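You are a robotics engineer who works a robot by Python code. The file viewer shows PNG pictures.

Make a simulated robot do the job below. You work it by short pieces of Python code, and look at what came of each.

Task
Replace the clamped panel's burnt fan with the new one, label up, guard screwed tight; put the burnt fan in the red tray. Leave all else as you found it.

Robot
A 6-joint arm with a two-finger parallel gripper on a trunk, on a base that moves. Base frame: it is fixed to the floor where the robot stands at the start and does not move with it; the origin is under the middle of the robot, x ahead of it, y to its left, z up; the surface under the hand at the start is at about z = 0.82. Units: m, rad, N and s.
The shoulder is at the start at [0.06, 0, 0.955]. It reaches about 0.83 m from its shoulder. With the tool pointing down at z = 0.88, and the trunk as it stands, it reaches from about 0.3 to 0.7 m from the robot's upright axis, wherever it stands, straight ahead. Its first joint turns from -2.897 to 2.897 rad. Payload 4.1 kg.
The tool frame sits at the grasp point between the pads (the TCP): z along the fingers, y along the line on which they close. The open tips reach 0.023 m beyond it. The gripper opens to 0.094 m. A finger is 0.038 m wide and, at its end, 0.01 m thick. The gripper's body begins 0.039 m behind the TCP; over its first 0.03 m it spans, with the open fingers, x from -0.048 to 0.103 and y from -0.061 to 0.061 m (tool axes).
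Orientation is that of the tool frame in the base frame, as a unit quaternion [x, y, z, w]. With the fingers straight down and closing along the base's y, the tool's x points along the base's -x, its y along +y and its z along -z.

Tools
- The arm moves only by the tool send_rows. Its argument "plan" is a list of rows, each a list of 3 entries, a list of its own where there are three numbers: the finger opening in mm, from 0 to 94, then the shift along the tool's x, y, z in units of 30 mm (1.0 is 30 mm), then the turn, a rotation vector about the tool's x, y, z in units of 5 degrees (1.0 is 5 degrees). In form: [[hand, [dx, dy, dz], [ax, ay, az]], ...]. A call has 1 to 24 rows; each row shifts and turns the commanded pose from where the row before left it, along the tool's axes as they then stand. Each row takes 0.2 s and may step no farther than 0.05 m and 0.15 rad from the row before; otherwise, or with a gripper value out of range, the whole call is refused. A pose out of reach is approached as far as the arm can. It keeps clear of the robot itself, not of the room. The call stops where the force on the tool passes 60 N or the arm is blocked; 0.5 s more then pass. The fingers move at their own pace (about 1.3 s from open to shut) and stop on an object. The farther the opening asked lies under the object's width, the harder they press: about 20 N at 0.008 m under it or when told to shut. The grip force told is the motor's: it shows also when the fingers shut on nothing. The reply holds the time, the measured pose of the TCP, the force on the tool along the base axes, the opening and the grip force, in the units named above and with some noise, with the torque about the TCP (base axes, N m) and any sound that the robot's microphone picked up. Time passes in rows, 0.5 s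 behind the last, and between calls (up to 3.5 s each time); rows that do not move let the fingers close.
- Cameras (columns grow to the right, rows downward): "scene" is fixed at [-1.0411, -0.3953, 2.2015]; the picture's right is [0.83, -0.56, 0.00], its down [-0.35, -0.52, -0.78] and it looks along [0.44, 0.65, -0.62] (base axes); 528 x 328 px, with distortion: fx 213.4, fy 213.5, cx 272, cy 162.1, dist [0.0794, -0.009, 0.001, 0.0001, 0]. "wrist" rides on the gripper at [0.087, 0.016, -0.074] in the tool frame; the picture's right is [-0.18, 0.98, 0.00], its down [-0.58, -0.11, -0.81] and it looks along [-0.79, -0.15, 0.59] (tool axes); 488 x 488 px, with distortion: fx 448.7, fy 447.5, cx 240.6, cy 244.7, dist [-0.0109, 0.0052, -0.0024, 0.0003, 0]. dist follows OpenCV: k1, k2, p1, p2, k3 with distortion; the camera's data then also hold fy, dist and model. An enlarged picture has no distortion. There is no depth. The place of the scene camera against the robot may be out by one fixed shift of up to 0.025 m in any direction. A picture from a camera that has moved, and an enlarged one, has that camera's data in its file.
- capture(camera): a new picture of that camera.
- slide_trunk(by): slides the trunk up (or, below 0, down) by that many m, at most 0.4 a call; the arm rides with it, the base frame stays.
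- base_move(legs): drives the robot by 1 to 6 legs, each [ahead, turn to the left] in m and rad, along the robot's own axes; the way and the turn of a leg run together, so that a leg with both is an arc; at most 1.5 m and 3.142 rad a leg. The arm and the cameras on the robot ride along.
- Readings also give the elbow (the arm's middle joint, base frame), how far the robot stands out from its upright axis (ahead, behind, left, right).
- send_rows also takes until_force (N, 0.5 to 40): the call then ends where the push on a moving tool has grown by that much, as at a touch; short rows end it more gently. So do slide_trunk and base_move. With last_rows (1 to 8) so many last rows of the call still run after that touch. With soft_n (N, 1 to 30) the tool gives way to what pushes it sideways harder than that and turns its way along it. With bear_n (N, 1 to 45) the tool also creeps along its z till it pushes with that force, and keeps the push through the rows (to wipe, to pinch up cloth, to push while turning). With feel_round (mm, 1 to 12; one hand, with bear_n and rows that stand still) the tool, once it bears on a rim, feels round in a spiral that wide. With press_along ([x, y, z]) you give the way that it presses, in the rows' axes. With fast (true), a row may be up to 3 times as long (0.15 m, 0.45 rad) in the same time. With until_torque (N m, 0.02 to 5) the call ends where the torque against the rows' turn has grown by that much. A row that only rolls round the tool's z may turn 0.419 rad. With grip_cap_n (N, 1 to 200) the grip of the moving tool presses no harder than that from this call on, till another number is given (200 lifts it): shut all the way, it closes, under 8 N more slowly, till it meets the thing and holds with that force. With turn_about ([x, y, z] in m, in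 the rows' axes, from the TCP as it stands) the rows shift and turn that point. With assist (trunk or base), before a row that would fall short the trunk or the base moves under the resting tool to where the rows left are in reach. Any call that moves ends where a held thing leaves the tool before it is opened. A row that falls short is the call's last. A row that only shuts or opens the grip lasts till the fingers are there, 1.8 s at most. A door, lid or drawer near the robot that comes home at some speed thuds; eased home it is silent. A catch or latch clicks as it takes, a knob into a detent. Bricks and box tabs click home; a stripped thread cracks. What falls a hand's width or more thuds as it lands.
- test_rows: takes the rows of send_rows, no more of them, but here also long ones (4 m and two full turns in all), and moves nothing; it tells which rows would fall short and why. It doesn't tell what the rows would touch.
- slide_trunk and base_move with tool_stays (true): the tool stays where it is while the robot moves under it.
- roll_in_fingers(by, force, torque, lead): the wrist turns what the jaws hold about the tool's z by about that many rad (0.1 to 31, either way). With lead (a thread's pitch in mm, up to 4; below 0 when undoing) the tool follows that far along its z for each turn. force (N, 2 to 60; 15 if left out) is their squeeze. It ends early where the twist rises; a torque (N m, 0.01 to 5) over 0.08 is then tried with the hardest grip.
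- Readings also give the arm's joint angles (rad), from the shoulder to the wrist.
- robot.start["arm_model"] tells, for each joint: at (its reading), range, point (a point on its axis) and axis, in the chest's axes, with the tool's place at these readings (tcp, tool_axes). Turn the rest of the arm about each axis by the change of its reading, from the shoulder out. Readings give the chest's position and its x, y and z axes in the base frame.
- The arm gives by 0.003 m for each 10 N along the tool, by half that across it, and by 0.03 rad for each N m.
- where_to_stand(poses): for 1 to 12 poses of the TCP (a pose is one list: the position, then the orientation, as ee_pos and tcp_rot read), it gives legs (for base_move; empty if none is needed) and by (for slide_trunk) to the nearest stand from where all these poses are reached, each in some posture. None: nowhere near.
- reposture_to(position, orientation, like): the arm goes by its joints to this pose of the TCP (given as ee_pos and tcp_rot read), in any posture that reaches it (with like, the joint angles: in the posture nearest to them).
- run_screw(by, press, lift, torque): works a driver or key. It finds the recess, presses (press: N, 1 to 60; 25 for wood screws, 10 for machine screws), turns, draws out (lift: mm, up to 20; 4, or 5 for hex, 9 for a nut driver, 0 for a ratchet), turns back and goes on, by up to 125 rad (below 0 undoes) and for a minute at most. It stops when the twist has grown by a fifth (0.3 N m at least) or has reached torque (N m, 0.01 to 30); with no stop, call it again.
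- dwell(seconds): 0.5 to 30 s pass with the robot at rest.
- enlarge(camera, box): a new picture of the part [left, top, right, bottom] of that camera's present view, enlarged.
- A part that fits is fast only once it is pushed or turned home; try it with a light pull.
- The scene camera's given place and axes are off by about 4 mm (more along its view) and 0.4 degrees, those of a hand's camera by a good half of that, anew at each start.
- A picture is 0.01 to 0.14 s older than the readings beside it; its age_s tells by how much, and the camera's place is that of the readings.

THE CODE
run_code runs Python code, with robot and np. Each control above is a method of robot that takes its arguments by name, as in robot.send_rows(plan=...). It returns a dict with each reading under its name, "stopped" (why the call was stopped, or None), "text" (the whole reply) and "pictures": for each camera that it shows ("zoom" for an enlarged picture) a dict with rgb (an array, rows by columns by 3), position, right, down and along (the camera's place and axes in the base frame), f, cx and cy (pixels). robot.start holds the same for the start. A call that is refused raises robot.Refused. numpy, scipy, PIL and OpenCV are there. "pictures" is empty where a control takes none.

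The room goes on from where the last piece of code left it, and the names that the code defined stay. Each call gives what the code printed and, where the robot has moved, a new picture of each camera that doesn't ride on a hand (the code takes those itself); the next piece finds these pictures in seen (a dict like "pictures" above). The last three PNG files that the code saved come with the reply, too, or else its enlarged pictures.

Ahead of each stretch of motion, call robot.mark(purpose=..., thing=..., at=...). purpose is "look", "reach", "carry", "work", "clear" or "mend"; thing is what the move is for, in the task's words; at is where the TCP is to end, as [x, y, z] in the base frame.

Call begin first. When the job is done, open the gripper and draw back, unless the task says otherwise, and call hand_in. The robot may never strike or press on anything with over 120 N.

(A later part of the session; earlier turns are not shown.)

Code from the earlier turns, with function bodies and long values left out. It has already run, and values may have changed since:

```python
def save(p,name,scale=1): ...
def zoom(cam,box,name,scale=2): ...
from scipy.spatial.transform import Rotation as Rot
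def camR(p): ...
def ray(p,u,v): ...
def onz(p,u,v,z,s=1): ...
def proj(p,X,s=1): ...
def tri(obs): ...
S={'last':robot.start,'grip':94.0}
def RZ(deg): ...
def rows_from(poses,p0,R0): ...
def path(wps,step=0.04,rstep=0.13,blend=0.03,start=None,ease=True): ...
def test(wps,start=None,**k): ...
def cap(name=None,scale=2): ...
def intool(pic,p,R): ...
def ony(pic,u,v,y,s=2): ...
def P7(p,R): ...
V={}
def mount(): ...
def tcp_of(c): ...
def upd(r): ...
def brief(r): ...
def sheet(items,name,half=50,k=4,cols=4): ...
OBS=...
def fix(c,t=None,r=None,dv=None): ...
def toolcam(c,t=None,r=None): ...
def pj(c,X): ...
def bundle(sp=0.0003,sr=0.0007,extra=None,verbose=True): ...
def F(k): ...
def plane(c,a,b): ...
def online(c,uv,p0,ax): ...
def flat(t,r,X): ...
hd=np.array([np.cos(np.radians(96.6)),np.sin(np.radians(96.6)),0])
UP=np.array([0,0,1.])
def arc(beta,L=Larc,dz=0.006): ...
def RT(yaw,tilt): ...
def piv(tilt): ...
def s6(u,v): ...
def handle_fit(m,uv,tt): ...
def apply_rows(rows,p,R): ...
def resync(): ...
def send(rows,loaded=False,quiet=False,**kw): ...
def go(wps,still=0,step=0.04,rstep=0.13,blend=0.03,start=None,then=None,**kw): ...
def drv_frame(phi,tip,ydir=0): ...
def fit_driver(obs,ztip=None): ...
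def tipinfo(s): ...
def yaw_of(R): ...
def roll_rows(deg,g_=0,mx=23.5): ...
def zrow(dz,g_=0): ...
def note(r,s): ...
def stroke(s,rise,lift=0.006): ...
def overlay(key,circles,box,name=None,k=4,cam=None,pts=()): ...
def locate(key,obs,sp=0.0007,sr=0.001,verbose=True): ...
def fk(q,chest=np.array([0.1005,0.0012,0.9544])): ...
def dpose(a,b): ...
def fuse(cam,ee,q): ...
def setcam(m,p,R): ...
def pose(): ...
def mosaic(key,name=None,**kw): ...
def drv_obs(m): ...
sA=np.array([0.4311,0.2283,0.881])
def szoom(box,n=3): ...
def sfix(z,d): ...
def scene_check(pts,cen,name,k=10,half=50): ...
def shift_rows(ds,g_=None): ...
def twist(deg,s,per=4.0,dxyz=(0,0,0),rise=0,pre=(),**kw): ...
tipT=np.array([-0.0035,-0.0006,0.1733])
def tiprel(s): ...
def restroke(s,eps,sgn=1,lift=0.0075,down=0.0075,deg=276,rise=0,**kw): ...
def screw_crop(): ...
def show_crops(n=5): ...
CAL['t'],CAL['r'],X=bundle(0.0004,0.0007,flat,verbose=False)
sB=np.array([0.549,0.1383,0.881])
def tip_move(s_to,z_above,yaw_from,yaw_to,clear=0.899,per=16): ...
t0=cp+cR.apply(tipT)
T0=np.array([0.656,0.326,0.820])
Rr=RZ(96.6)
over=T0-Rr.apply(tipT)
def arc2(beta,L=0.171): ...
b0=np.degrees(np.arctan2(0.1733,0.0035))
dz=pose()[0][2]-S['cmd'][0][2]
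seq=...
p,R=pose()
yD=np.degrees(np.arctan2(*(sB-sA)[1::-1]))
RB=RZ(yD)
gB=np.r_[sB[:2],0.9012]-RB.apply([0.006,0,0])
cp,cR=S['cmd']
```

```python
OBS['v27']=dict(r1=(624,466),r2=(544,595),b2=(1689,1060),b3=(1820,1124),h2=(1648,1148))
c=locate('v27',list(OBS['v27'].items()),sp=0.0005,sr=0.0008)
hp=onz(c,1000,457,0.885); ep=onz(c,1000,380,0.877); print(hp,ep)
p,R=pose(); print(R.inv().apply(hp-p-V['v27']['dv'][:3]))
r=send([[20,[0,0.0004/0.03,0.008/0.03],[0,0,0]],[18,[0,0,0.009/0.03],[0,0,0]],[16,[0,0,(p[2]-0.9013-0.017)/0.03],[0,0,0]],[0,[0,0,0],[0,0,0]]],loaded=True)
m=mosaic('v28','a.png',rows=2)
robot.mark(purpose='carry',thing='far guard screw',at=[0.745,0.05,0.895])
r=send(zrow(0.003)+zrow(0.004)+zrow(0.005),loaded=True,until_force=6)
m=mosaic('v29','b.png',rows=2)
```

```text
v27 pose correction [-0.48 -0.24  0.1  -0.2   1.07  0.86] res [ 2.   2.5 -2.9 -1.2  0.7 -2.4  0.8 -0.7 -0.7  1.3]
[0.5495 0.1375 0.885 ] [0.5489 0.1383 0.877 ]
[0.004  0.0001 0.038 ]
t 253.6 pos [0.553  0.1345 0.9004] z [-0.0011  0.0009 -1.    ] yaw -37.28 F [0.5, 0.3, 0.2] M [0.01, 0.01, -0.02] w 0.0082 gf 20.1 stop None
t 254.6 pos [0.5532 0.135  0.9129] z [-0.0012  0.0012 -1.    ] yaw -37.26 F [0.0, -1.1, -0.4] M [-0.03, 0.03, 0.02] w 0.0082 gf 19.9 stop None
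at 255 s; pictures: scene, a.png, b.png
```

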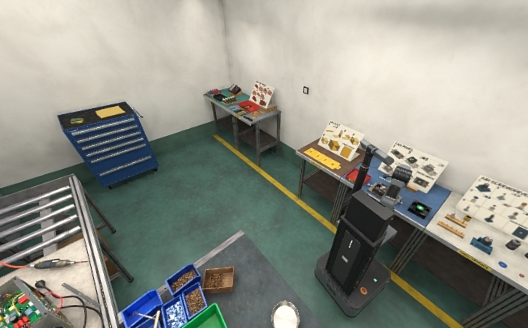

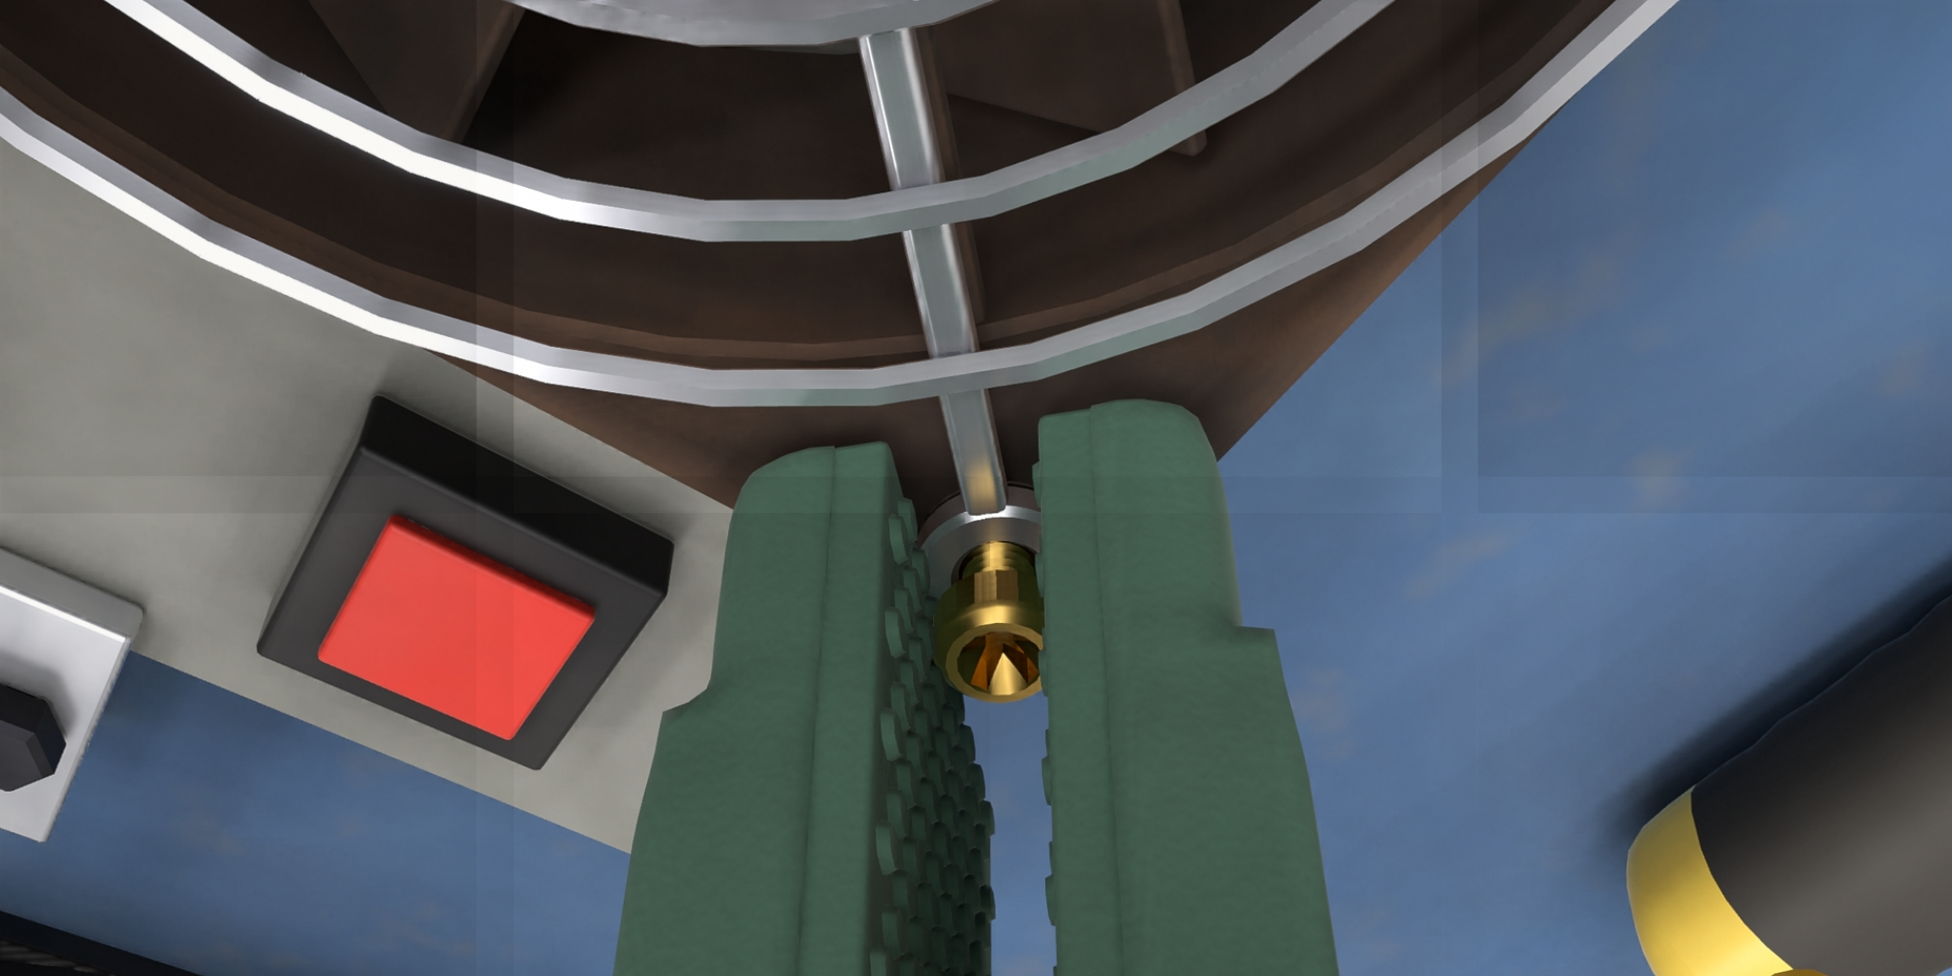

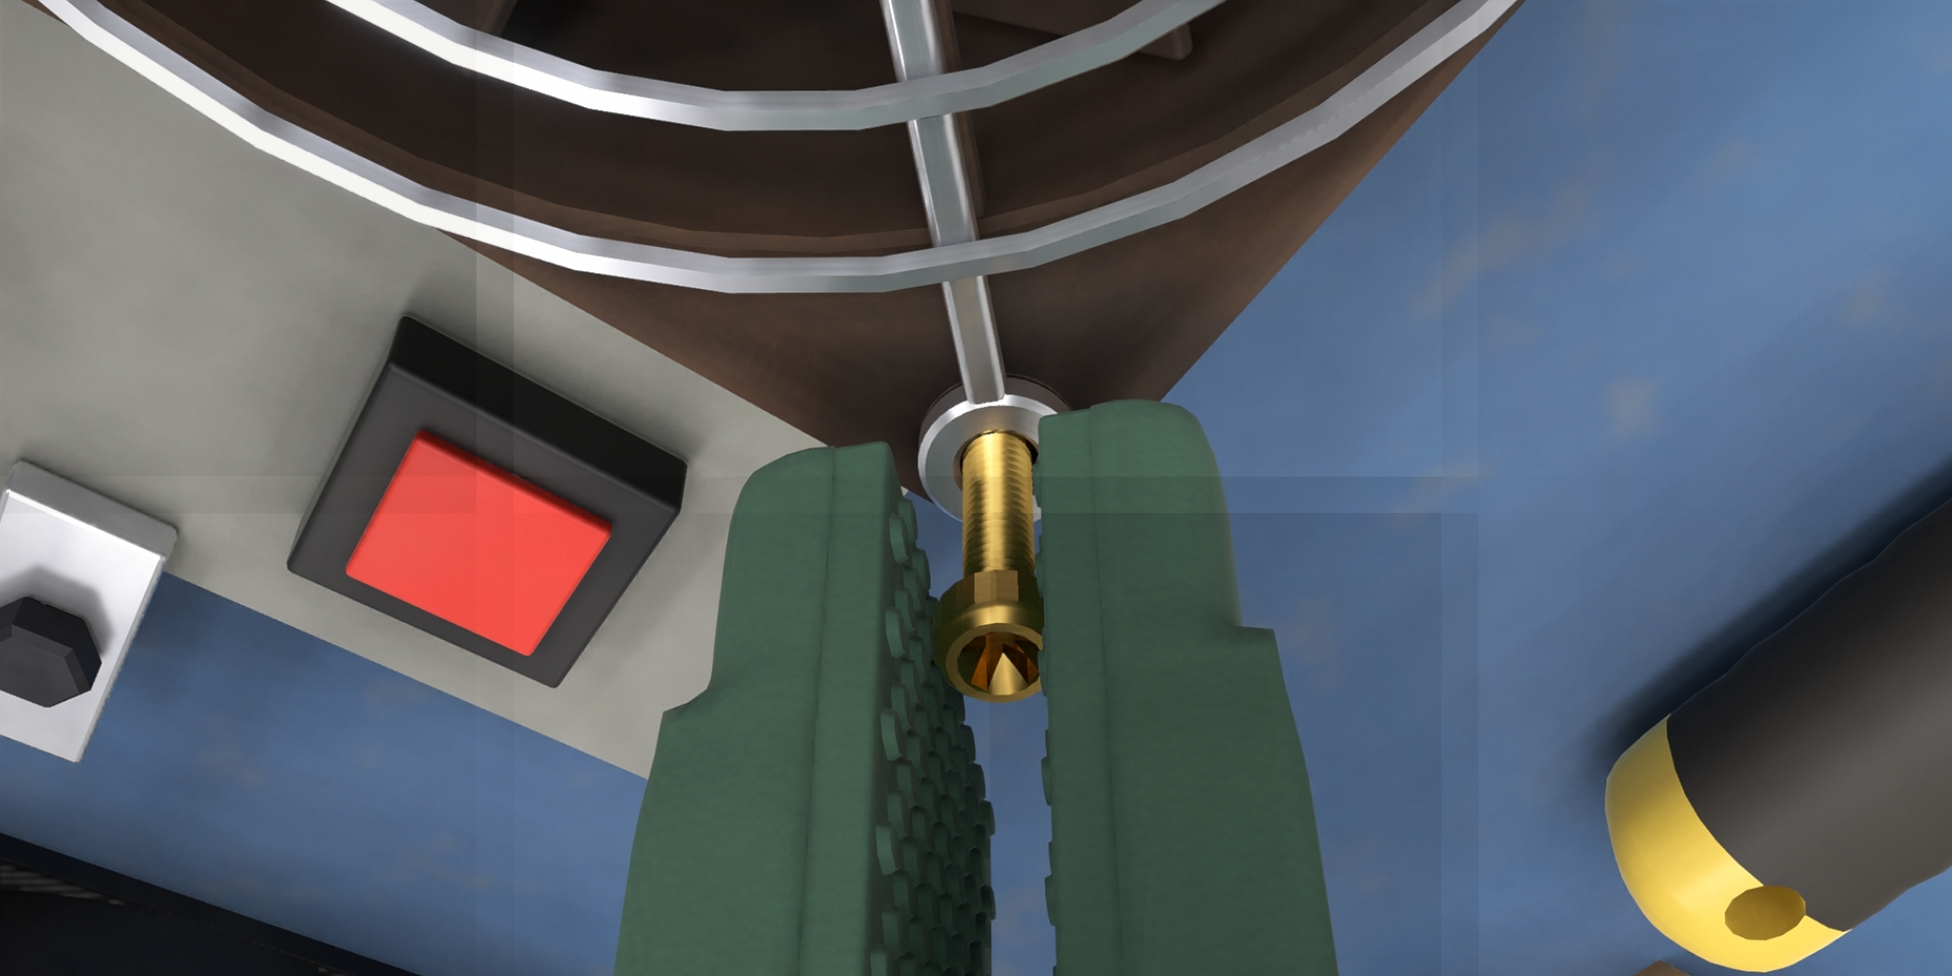

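```python
print('sheet point',tri([(F('v2'),512,1273,1),(F('v14'),*s6(140,122),1)]))
sT=np.array([0.0055,0,0.0644])
RH=RZ(7.6); hov=X['h1']+[0,0,0.007]-RH.apply(sT)
cp,cR=S['cmd']
r=go([(cp+[0,0,0.048],cR),(np.r_[cp[:2]*0.3+hov[:2]*0.7,0.958],RZ(0)),(hov+[0,0,0.012],RH),(hov,RH)],step=0.028,blend=0.008)
m=mosaic('v30','a.png',rows=2); print(pj(F('v30'),X['h1']),pj(toolcam(m),sT))
```

```text
sheet point (array([0.8377, 0.01  , 0.9063]), [0.0004778197693097111, 0.0004778197693100124])
t 257.2 pos [0.7458 0.0498 0.9186] z [ 0.0001 -0.0013 -1.    ] yaw 7.53 F [-0.6, -0.3, 0.1] M [-0.03, 0.0, 0.0] w 0.0082 gf 20.1 stop None
[1003.413  192.565] [993.0588 239.9874]
at 257 s; pictures: scene, a.png
```

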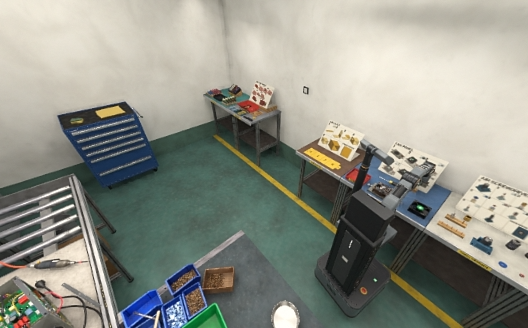

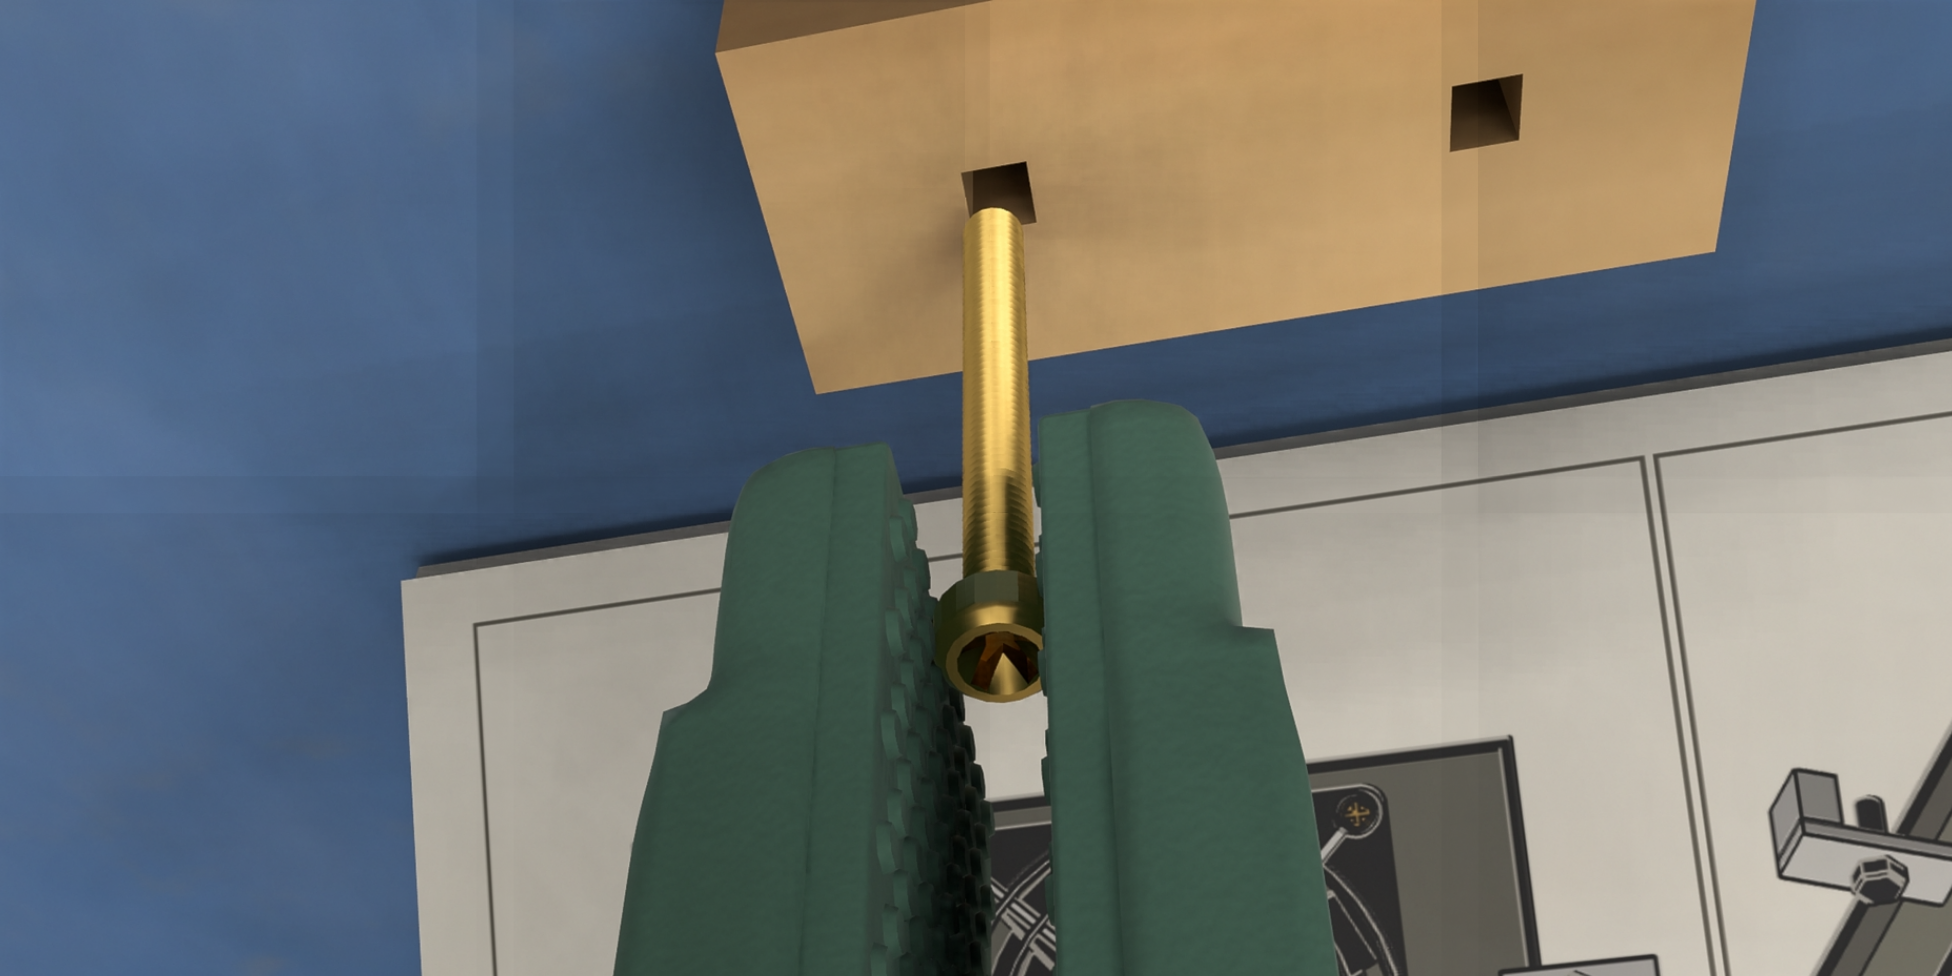

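```python
def in_tool(key,P):
    p,R=tcp_of(V[key]); d=V[key]['dv']; return (Rot.from_rotvec(d[3:])*R).inv().apply(np.array(P)-p-d[:3])
def tool_at_z(key,uv,zt): return onz(toolcam(V[key]),*uv,zt)
OBS['v30']=dict(h1=(998.5,197.7),h2=(1486,113.3),b1=(715,52),b4=(816,394),b3=(1715,252))
c=locate('v30',list(OBS['v30'].items()),sp=0.0005,sr=0.0008)
hT=in_tool('v30',X['h1']); hT=tool_at_z('v30',OBS['v30']['h1'],hT[2]); print('hole',hT)
print('head',tool_at_z('v30',(997,663),0.0156),'eye29',tool_at_z('v29',(1000,461),0.0359),'tip edge',tool_at_z('v30',(993.5,207),0.0644))
tipS=tool_at_z('v30',(993.5,207),0.0642)-0.00245*np.array([0.987,0.16,0]); print(tipS)
d=hT-tipS; print(d)
rows=[[0,[d[0]/0.03,d[1]/0.03,0.002/0.03],[0,0,0]]]+[[0,[0,0,0.002/0.03],[0,0,0]]]*5
r=send(rows,loaded=True,until_force=2.5)
m=mosaic('v31','a.png',rows=2)
```

```text
v30 pose correction [-0.39  0.56 -0.16 -0.89  0.27  1.55] res [-0.6  0.8  2.1 -2.6  0.4  3.3 -1.  -0.6 -0.9 -1.3]
hole [0.0055 0.0005 0.0705]
head [ 0.0045 -0.0002  0.0156] eye29 [0.0052 0.0003 0.0359] tip edge [0.0083 0.0005 0.0644]
[0.006  0.0002 0.0642]
[-0.0005  0.0003  0.0063]
t 258.6 pos [0.7462 0.0508 0.9156] z [-0.0001 -0.0021 -1.    ] yaw 7.56 F [0.3, 0.0, 0.3] M [-0.03, -0.02, 0.0] w 0.0082 gf 20.2 stop stopped in row 4: the force on the tool changed by as much as was asked; the commanded pose now lies on the row's line, as far along as the tool got
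   > stopped in row 4: the force on the tool changed by as much as was asked; the commanded pose now lies on the row's line, as far along as the tool got
at 259 s; pictures: scene, a.png
```

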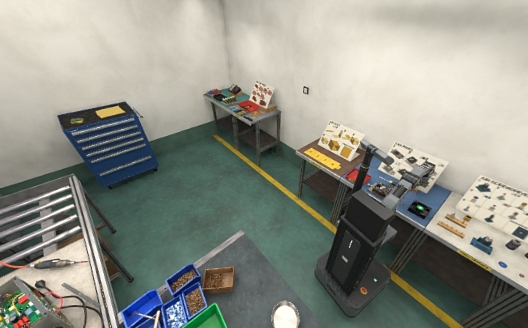

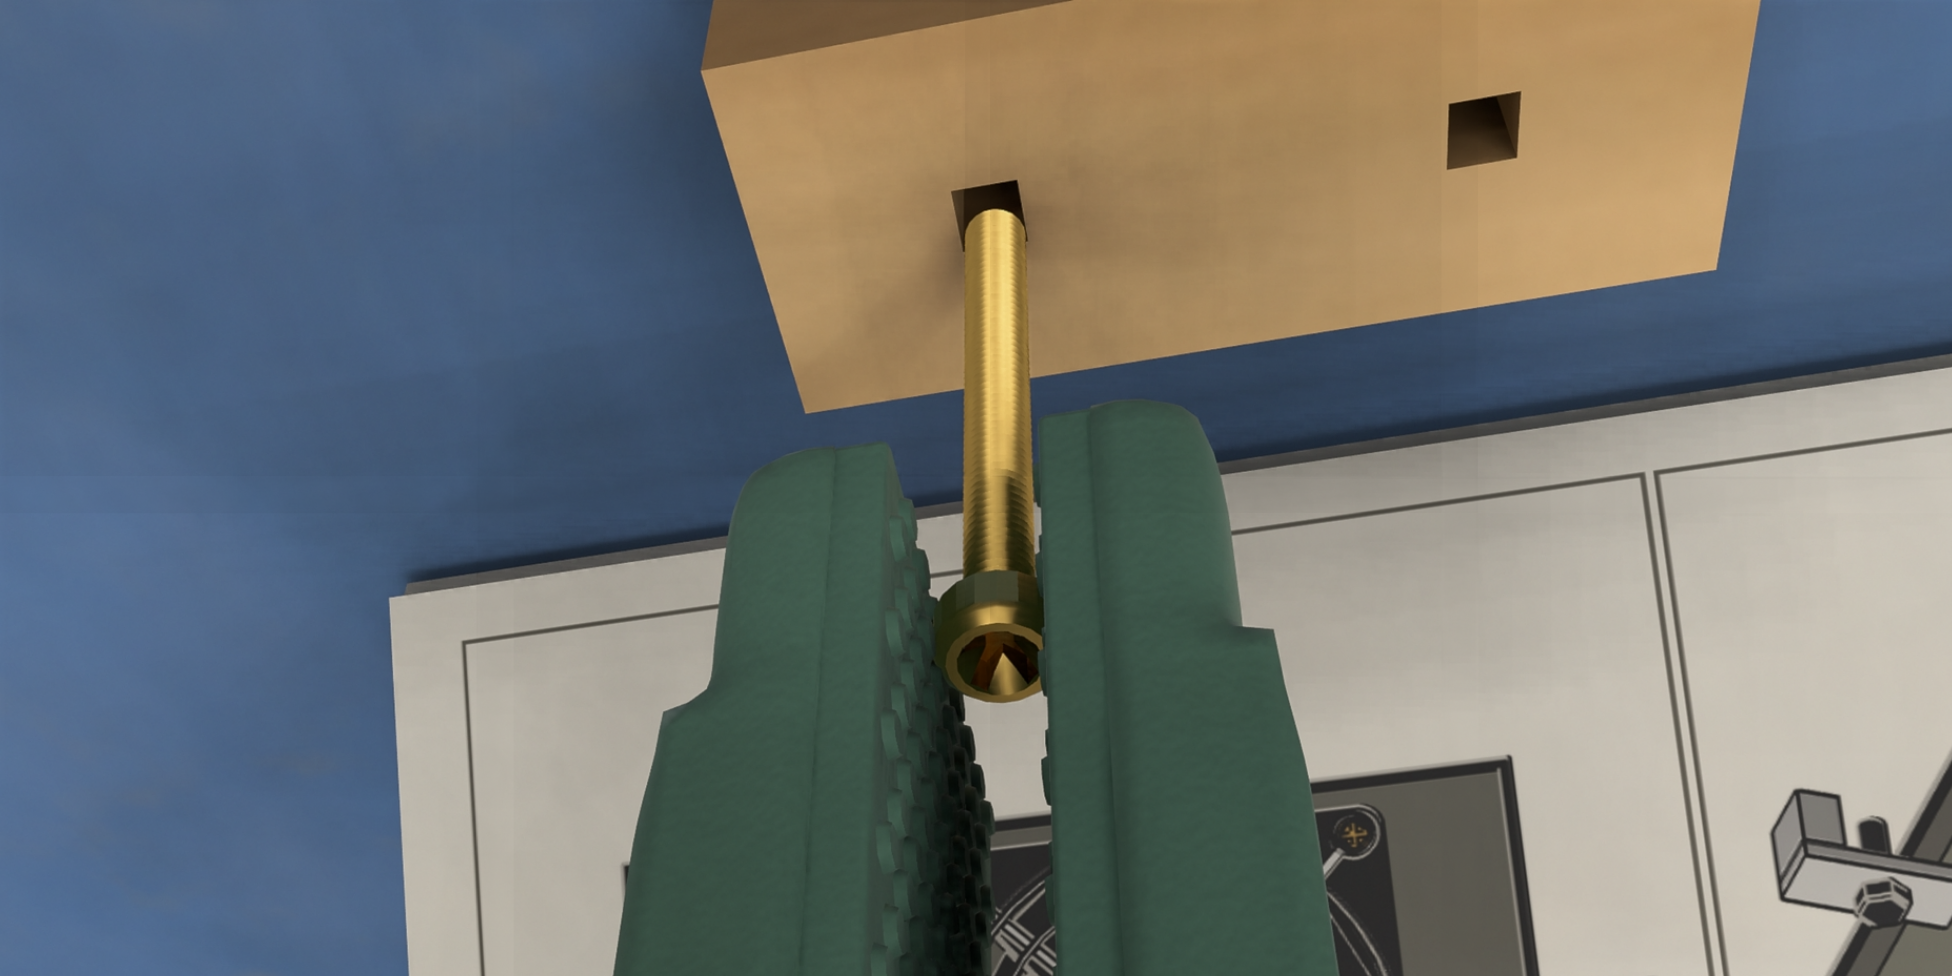

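```python
def screw_tip(key,uv,zt): return tool_at_z(key,uv,zt)-0.00245*np.array([0.987,0.16,0])
tipS=screw_tip('v31',(995.5,208.5),0.067); hT=tool_at_z('v31',(989,215.7),0.0677); d=hT-tipS; print(tipS,hT,d)
rows=[[0,[d[0]/0.03,d[1]/0.03,0],[0,0,0]]]+[[0,[0,0,0.0015/0.03],[0,0,0]]]*4
r=send(rows,loaded=True,until_force=3)
m=mosaic('v32','a.png',rows=2)
```

```text
[0.0043 0.     0.067 ] [ 0.0057 -0.0003  0.0677] [ 0.0015 -0.0003  0.0007]
t 259.9 pos [0.7439 0.0511 0.9091] z [ 0.0002 -0.0015 -1.    ] yaw 7.51 F [1.1, 0.3, 1.0] M [0.01, 0.01, -0.02] w 0.0082 gf 19.9 stop None
at 260 s; pictures: scene, a.png
```

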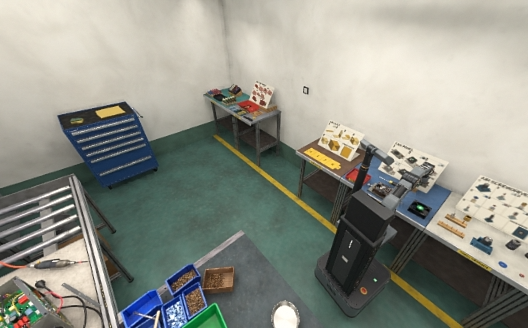

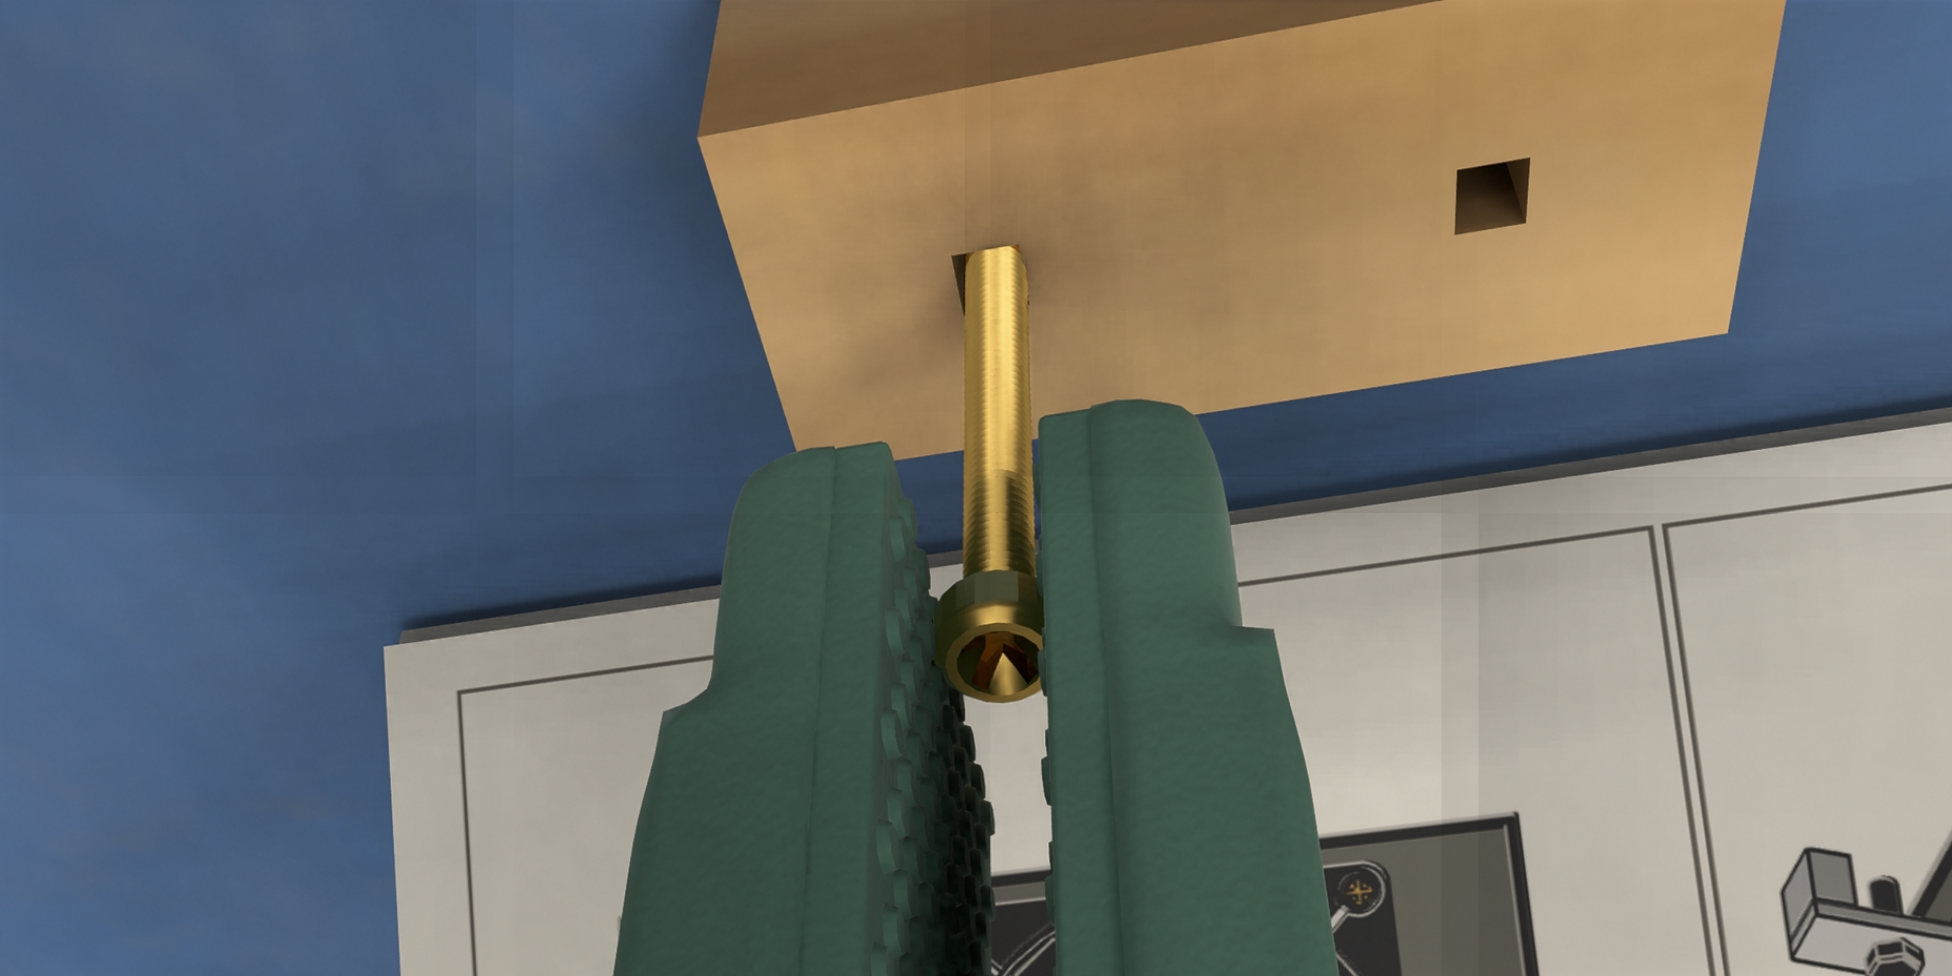

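```python
print(tool_at_z('v32',(990,280),0.0612))
rows=[[0,[-0.0004/0.03,-0.0004/0.03,0.004/0.03],[0,0,0]]]+[[0,[0,0,0.004/0.03],[0,0,0]]]*4
r=send(rows,loaded=True,until_force=4)
m=mosaic('v33','b.png',rows=2,show=0.6)
hB=pose(); assert hB[0][2]<0.90
r=send([[20,[0,0,0],[0,0,0]]],quiet=True)
yA=yD+180; RA=RZ(yD); gA=np.r_[sA[:2],0.9012]-RA.apply([-0.0055,0,0])
robot.mark(purpose='reach',thing='near guard screw',at=[float(x) for x in gA])
cp,cR=S['cmd']
r=go([(cp+[0,0,0.025],cR,20),(np.r_[cp[:2]*0.75+gA[:2]*0.25,0.945],RZ(-3),20),(gA+[0.01,-0.006,0.04],RA,20),(gA+[0,0,0.02],RA,20)],step=0.035,blend=0.012)
m=mosaic('v34','a.png'); print(pj(F('v34'),[sA,sA+[0,0,0.004]]))
```

```text
[ 0.004  -0.0005  0.0612]
t 261.9 pos [0.7448 0.0502 0.891 ] z [-0.0002 -0.0024 -1.    ] yaw 7.54 F [1.3, 0.0, 1.1] M [0.0, -0.03, 0.01] w 0.0082 gf 19.9 stop stopped in row 5: the force on the tool changed by as much as was asked; the commanded pose now lies on the row's line, as far along as the tool got
   > stopped in row 5: the force on the tool changed by as much as was asked; the commanded pose now lies on the row's line, as far along as the tool got
t 266.0 pos [0.4241 0.2301 0.9216] z [ 0.0017  0.0032 -1.    ] yaw -37.21 F [0.4, 0.2, -0.2] M [0.01, -0.01, -0.01] w 0.0203 gf 0.1 stop None
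[[1054.3554  540.7732]
 [1055.8463  574.385 ]]
at 266 s; pictures: scene, b.png, a.png
```

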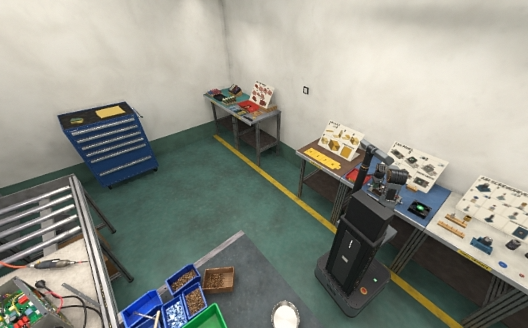

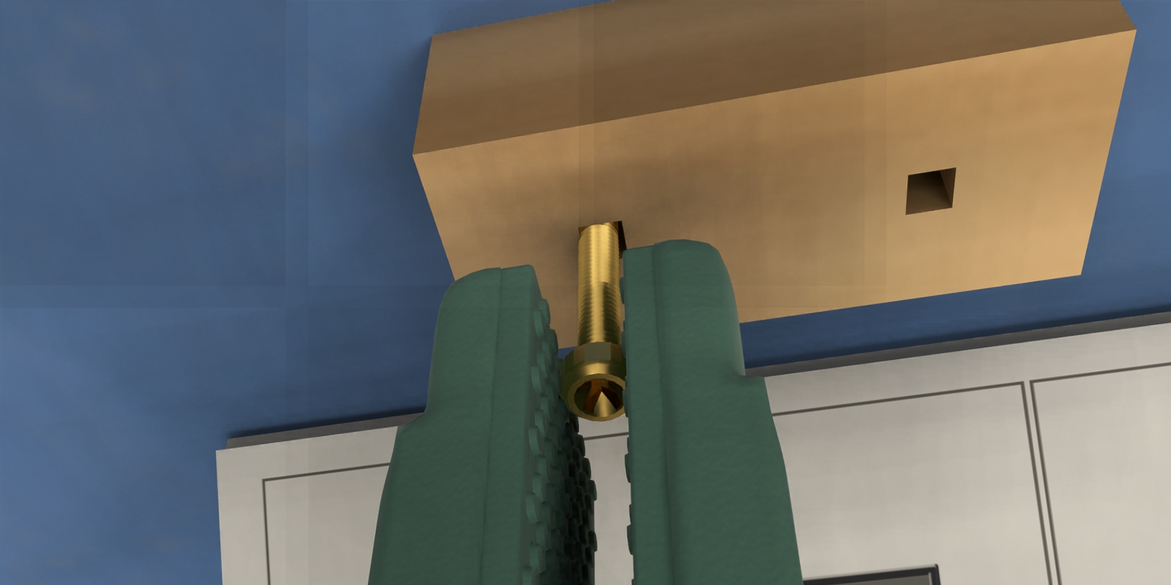

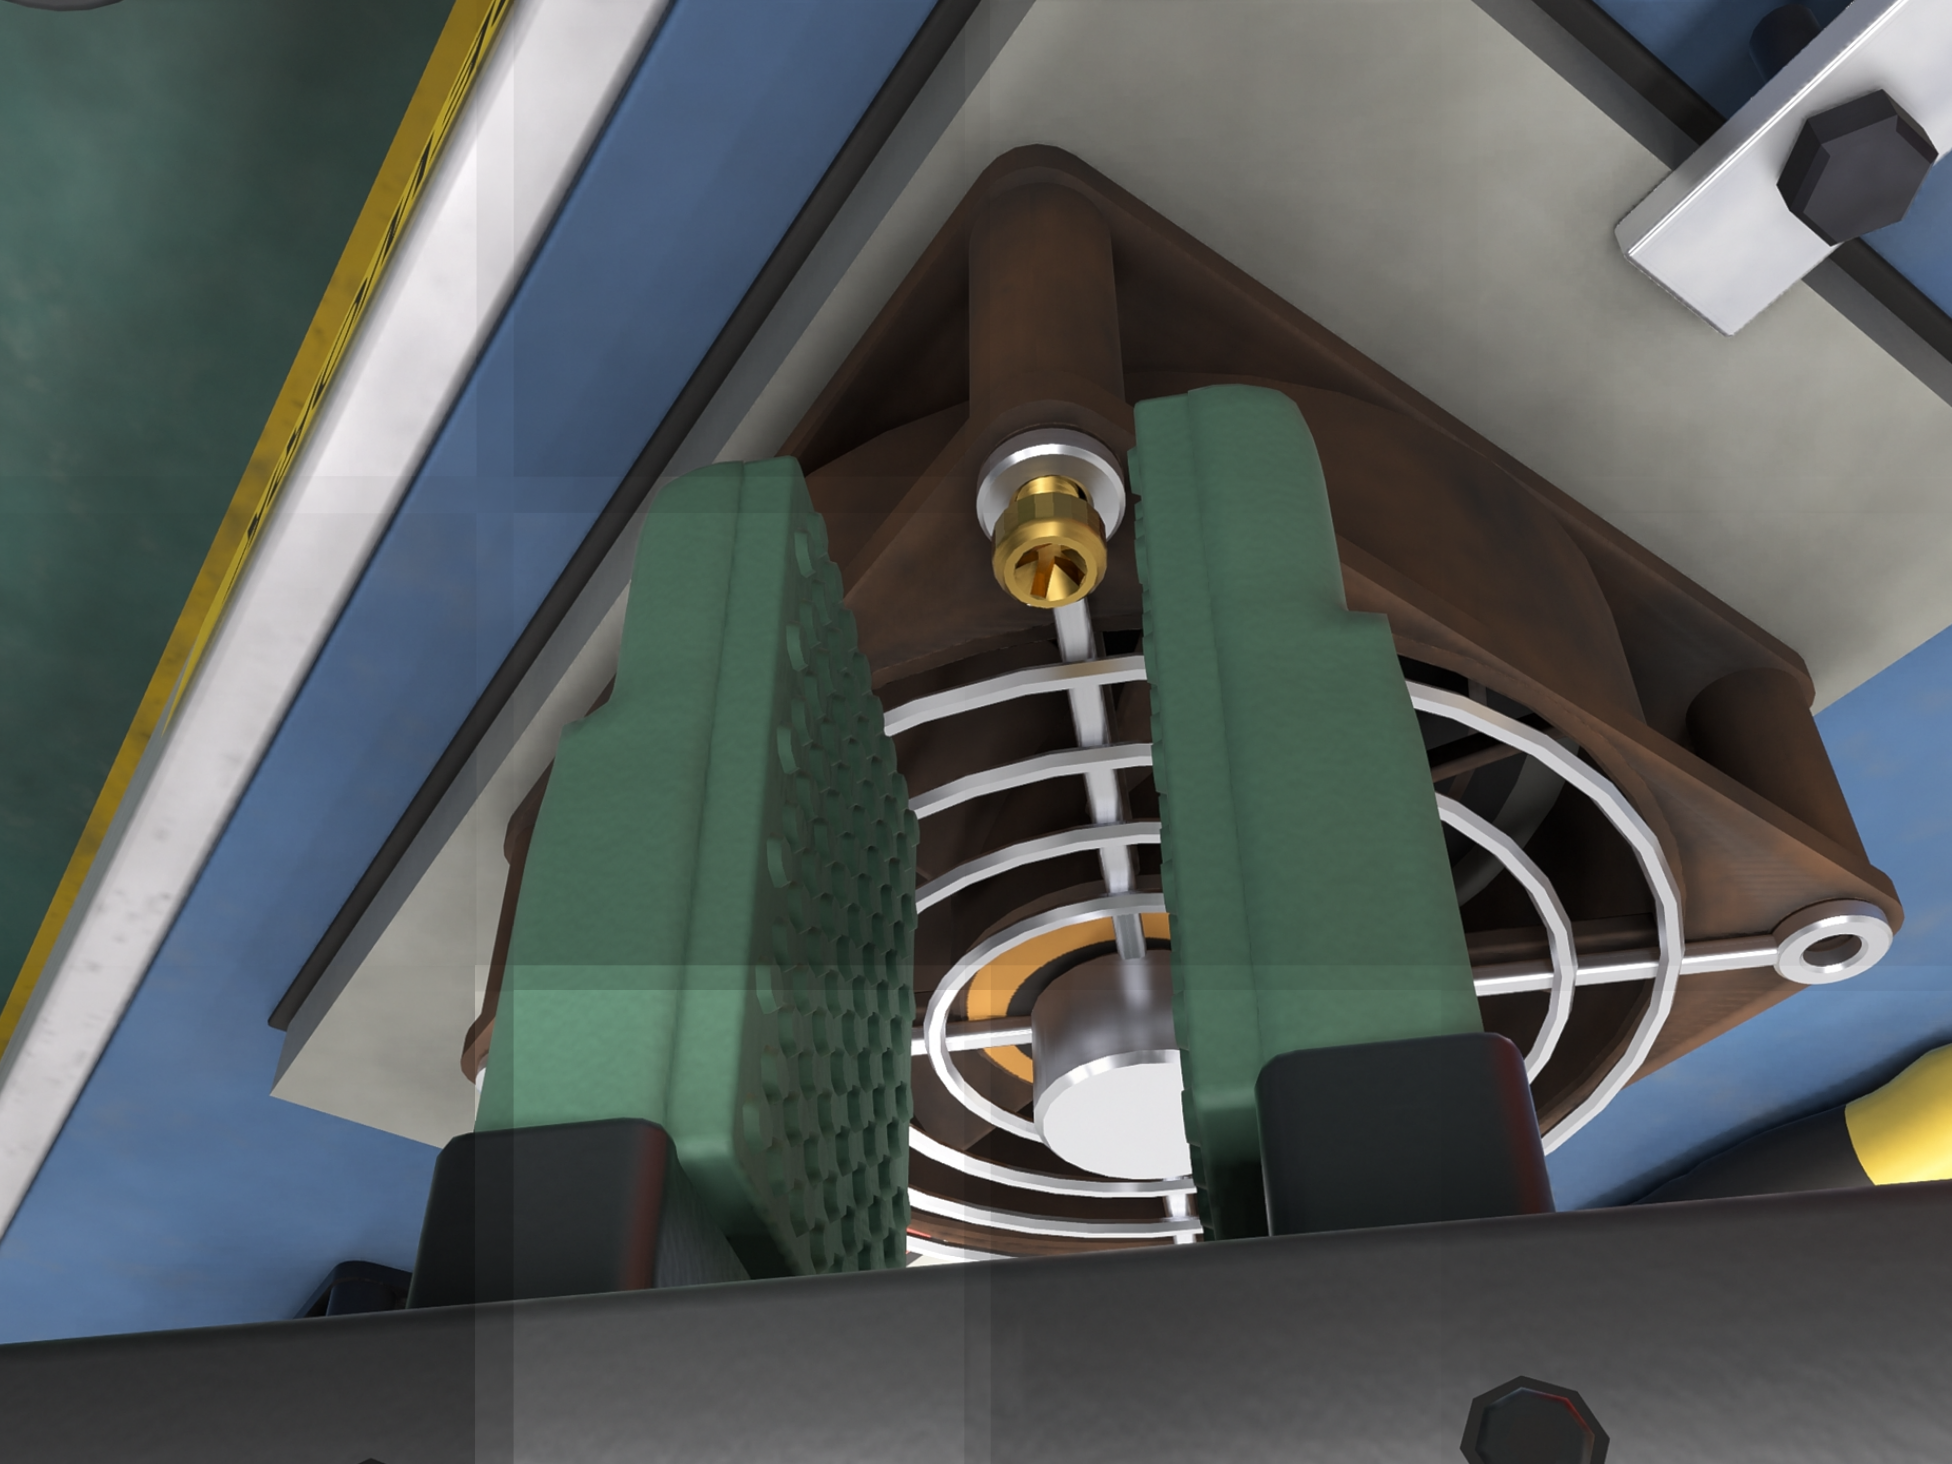

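```python
OBS['v34']=dict(eFL=(1835,951),c1=(1732,335))
c=locate('v34',list(OBS['v34'].items()),sp=0.0005,sr=0.0008)
zt=in_tool('v34',sA+[0,0,0.0037])[2]; hT=tool_at_z('v34',(1050,572),zt); print(hT,tool_at_z('v34',(1051,498),zt+0.0077))
d=hT-[-0.0055,0,0.0163]
r=send([[20,[d[0]/0.03,d[1]/0.03,0.007/0.03],[0,0,0]],[20,[0,0,0.008/0.03],[0,0,0]],[16,[0,0,(d[2]-0.015)/0.03],[0,0,0]],[0,[0,0,0],[0,0,0]]],loaded=True)
robot.mark(purpose='carry',thing='near guard screw',at=[0.729,0.089,0.891])
r=send(zrow(0.003)+zrow(0.004)+zrow(0.005),until_force=6)
m=mosaic('v35','b.png',rows=2)
if not r['stopped'] and r['grip_width']>0.006:
    sT=np.array([-0.0055,0,0.0677]); hov=X['h2']+[0,0,0.004]-RH.apply(sT)
    cp,cR=S['cmd']
    r=go([(cp+[0,0,0.052],cR),(np.r_[cp[:2]*0.25+hov[:2]*0.75,0.966],RZ(0)),(hov+[-0.002,0.001,0.014],RH),(hov,RH)],step=0.032,blend=0.008)
    m=mosaic('v36','a.png',rows=2); print(pj(F('v36'),X['h2']),pj(toolcam(m),sT))
```

```text
v34 pose correction [ 1.25 -0.86 -0.35 -0.63  0.14  0.6 ] res [ 2.  -2.  -1.6  2. ]
[-0.0063  0.0023  0.0365] [-0.0054  0.0027  0.0442]
t 267.3 pos [0.4267 0.2322 0.9017] z [ 0.0009  0.0029 -1.    ] yaw -37.18 F [-0.6, -1.2, 0.2] M [-0.01, -0.02, -0.01] w 0.0083 gf 20.0 stop None
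t 268.3 pos [0.4281 0.2328 0.9142] z [ 0.0013  0.0019 -1.    ] yaw -37.18 F [-1.2, -0.4, -1.0] M [-0.02, -0.01, -0.02] w 0.0082 gf 19.7 stop None
t 271.7 pos [0.7276 0.0884 0.9208] z [ 0.002  -0.0019 -1.    ] yaw 7.43 F [0.3, -0.3, -0.3] M [0.02, -0.02, 0.0] w 0.0082 gf 20.1 stop None
[1021.5211  309.2789] [1014.2456  332.2897]
at 272 s; pictures: scene, b.png, a.png
```

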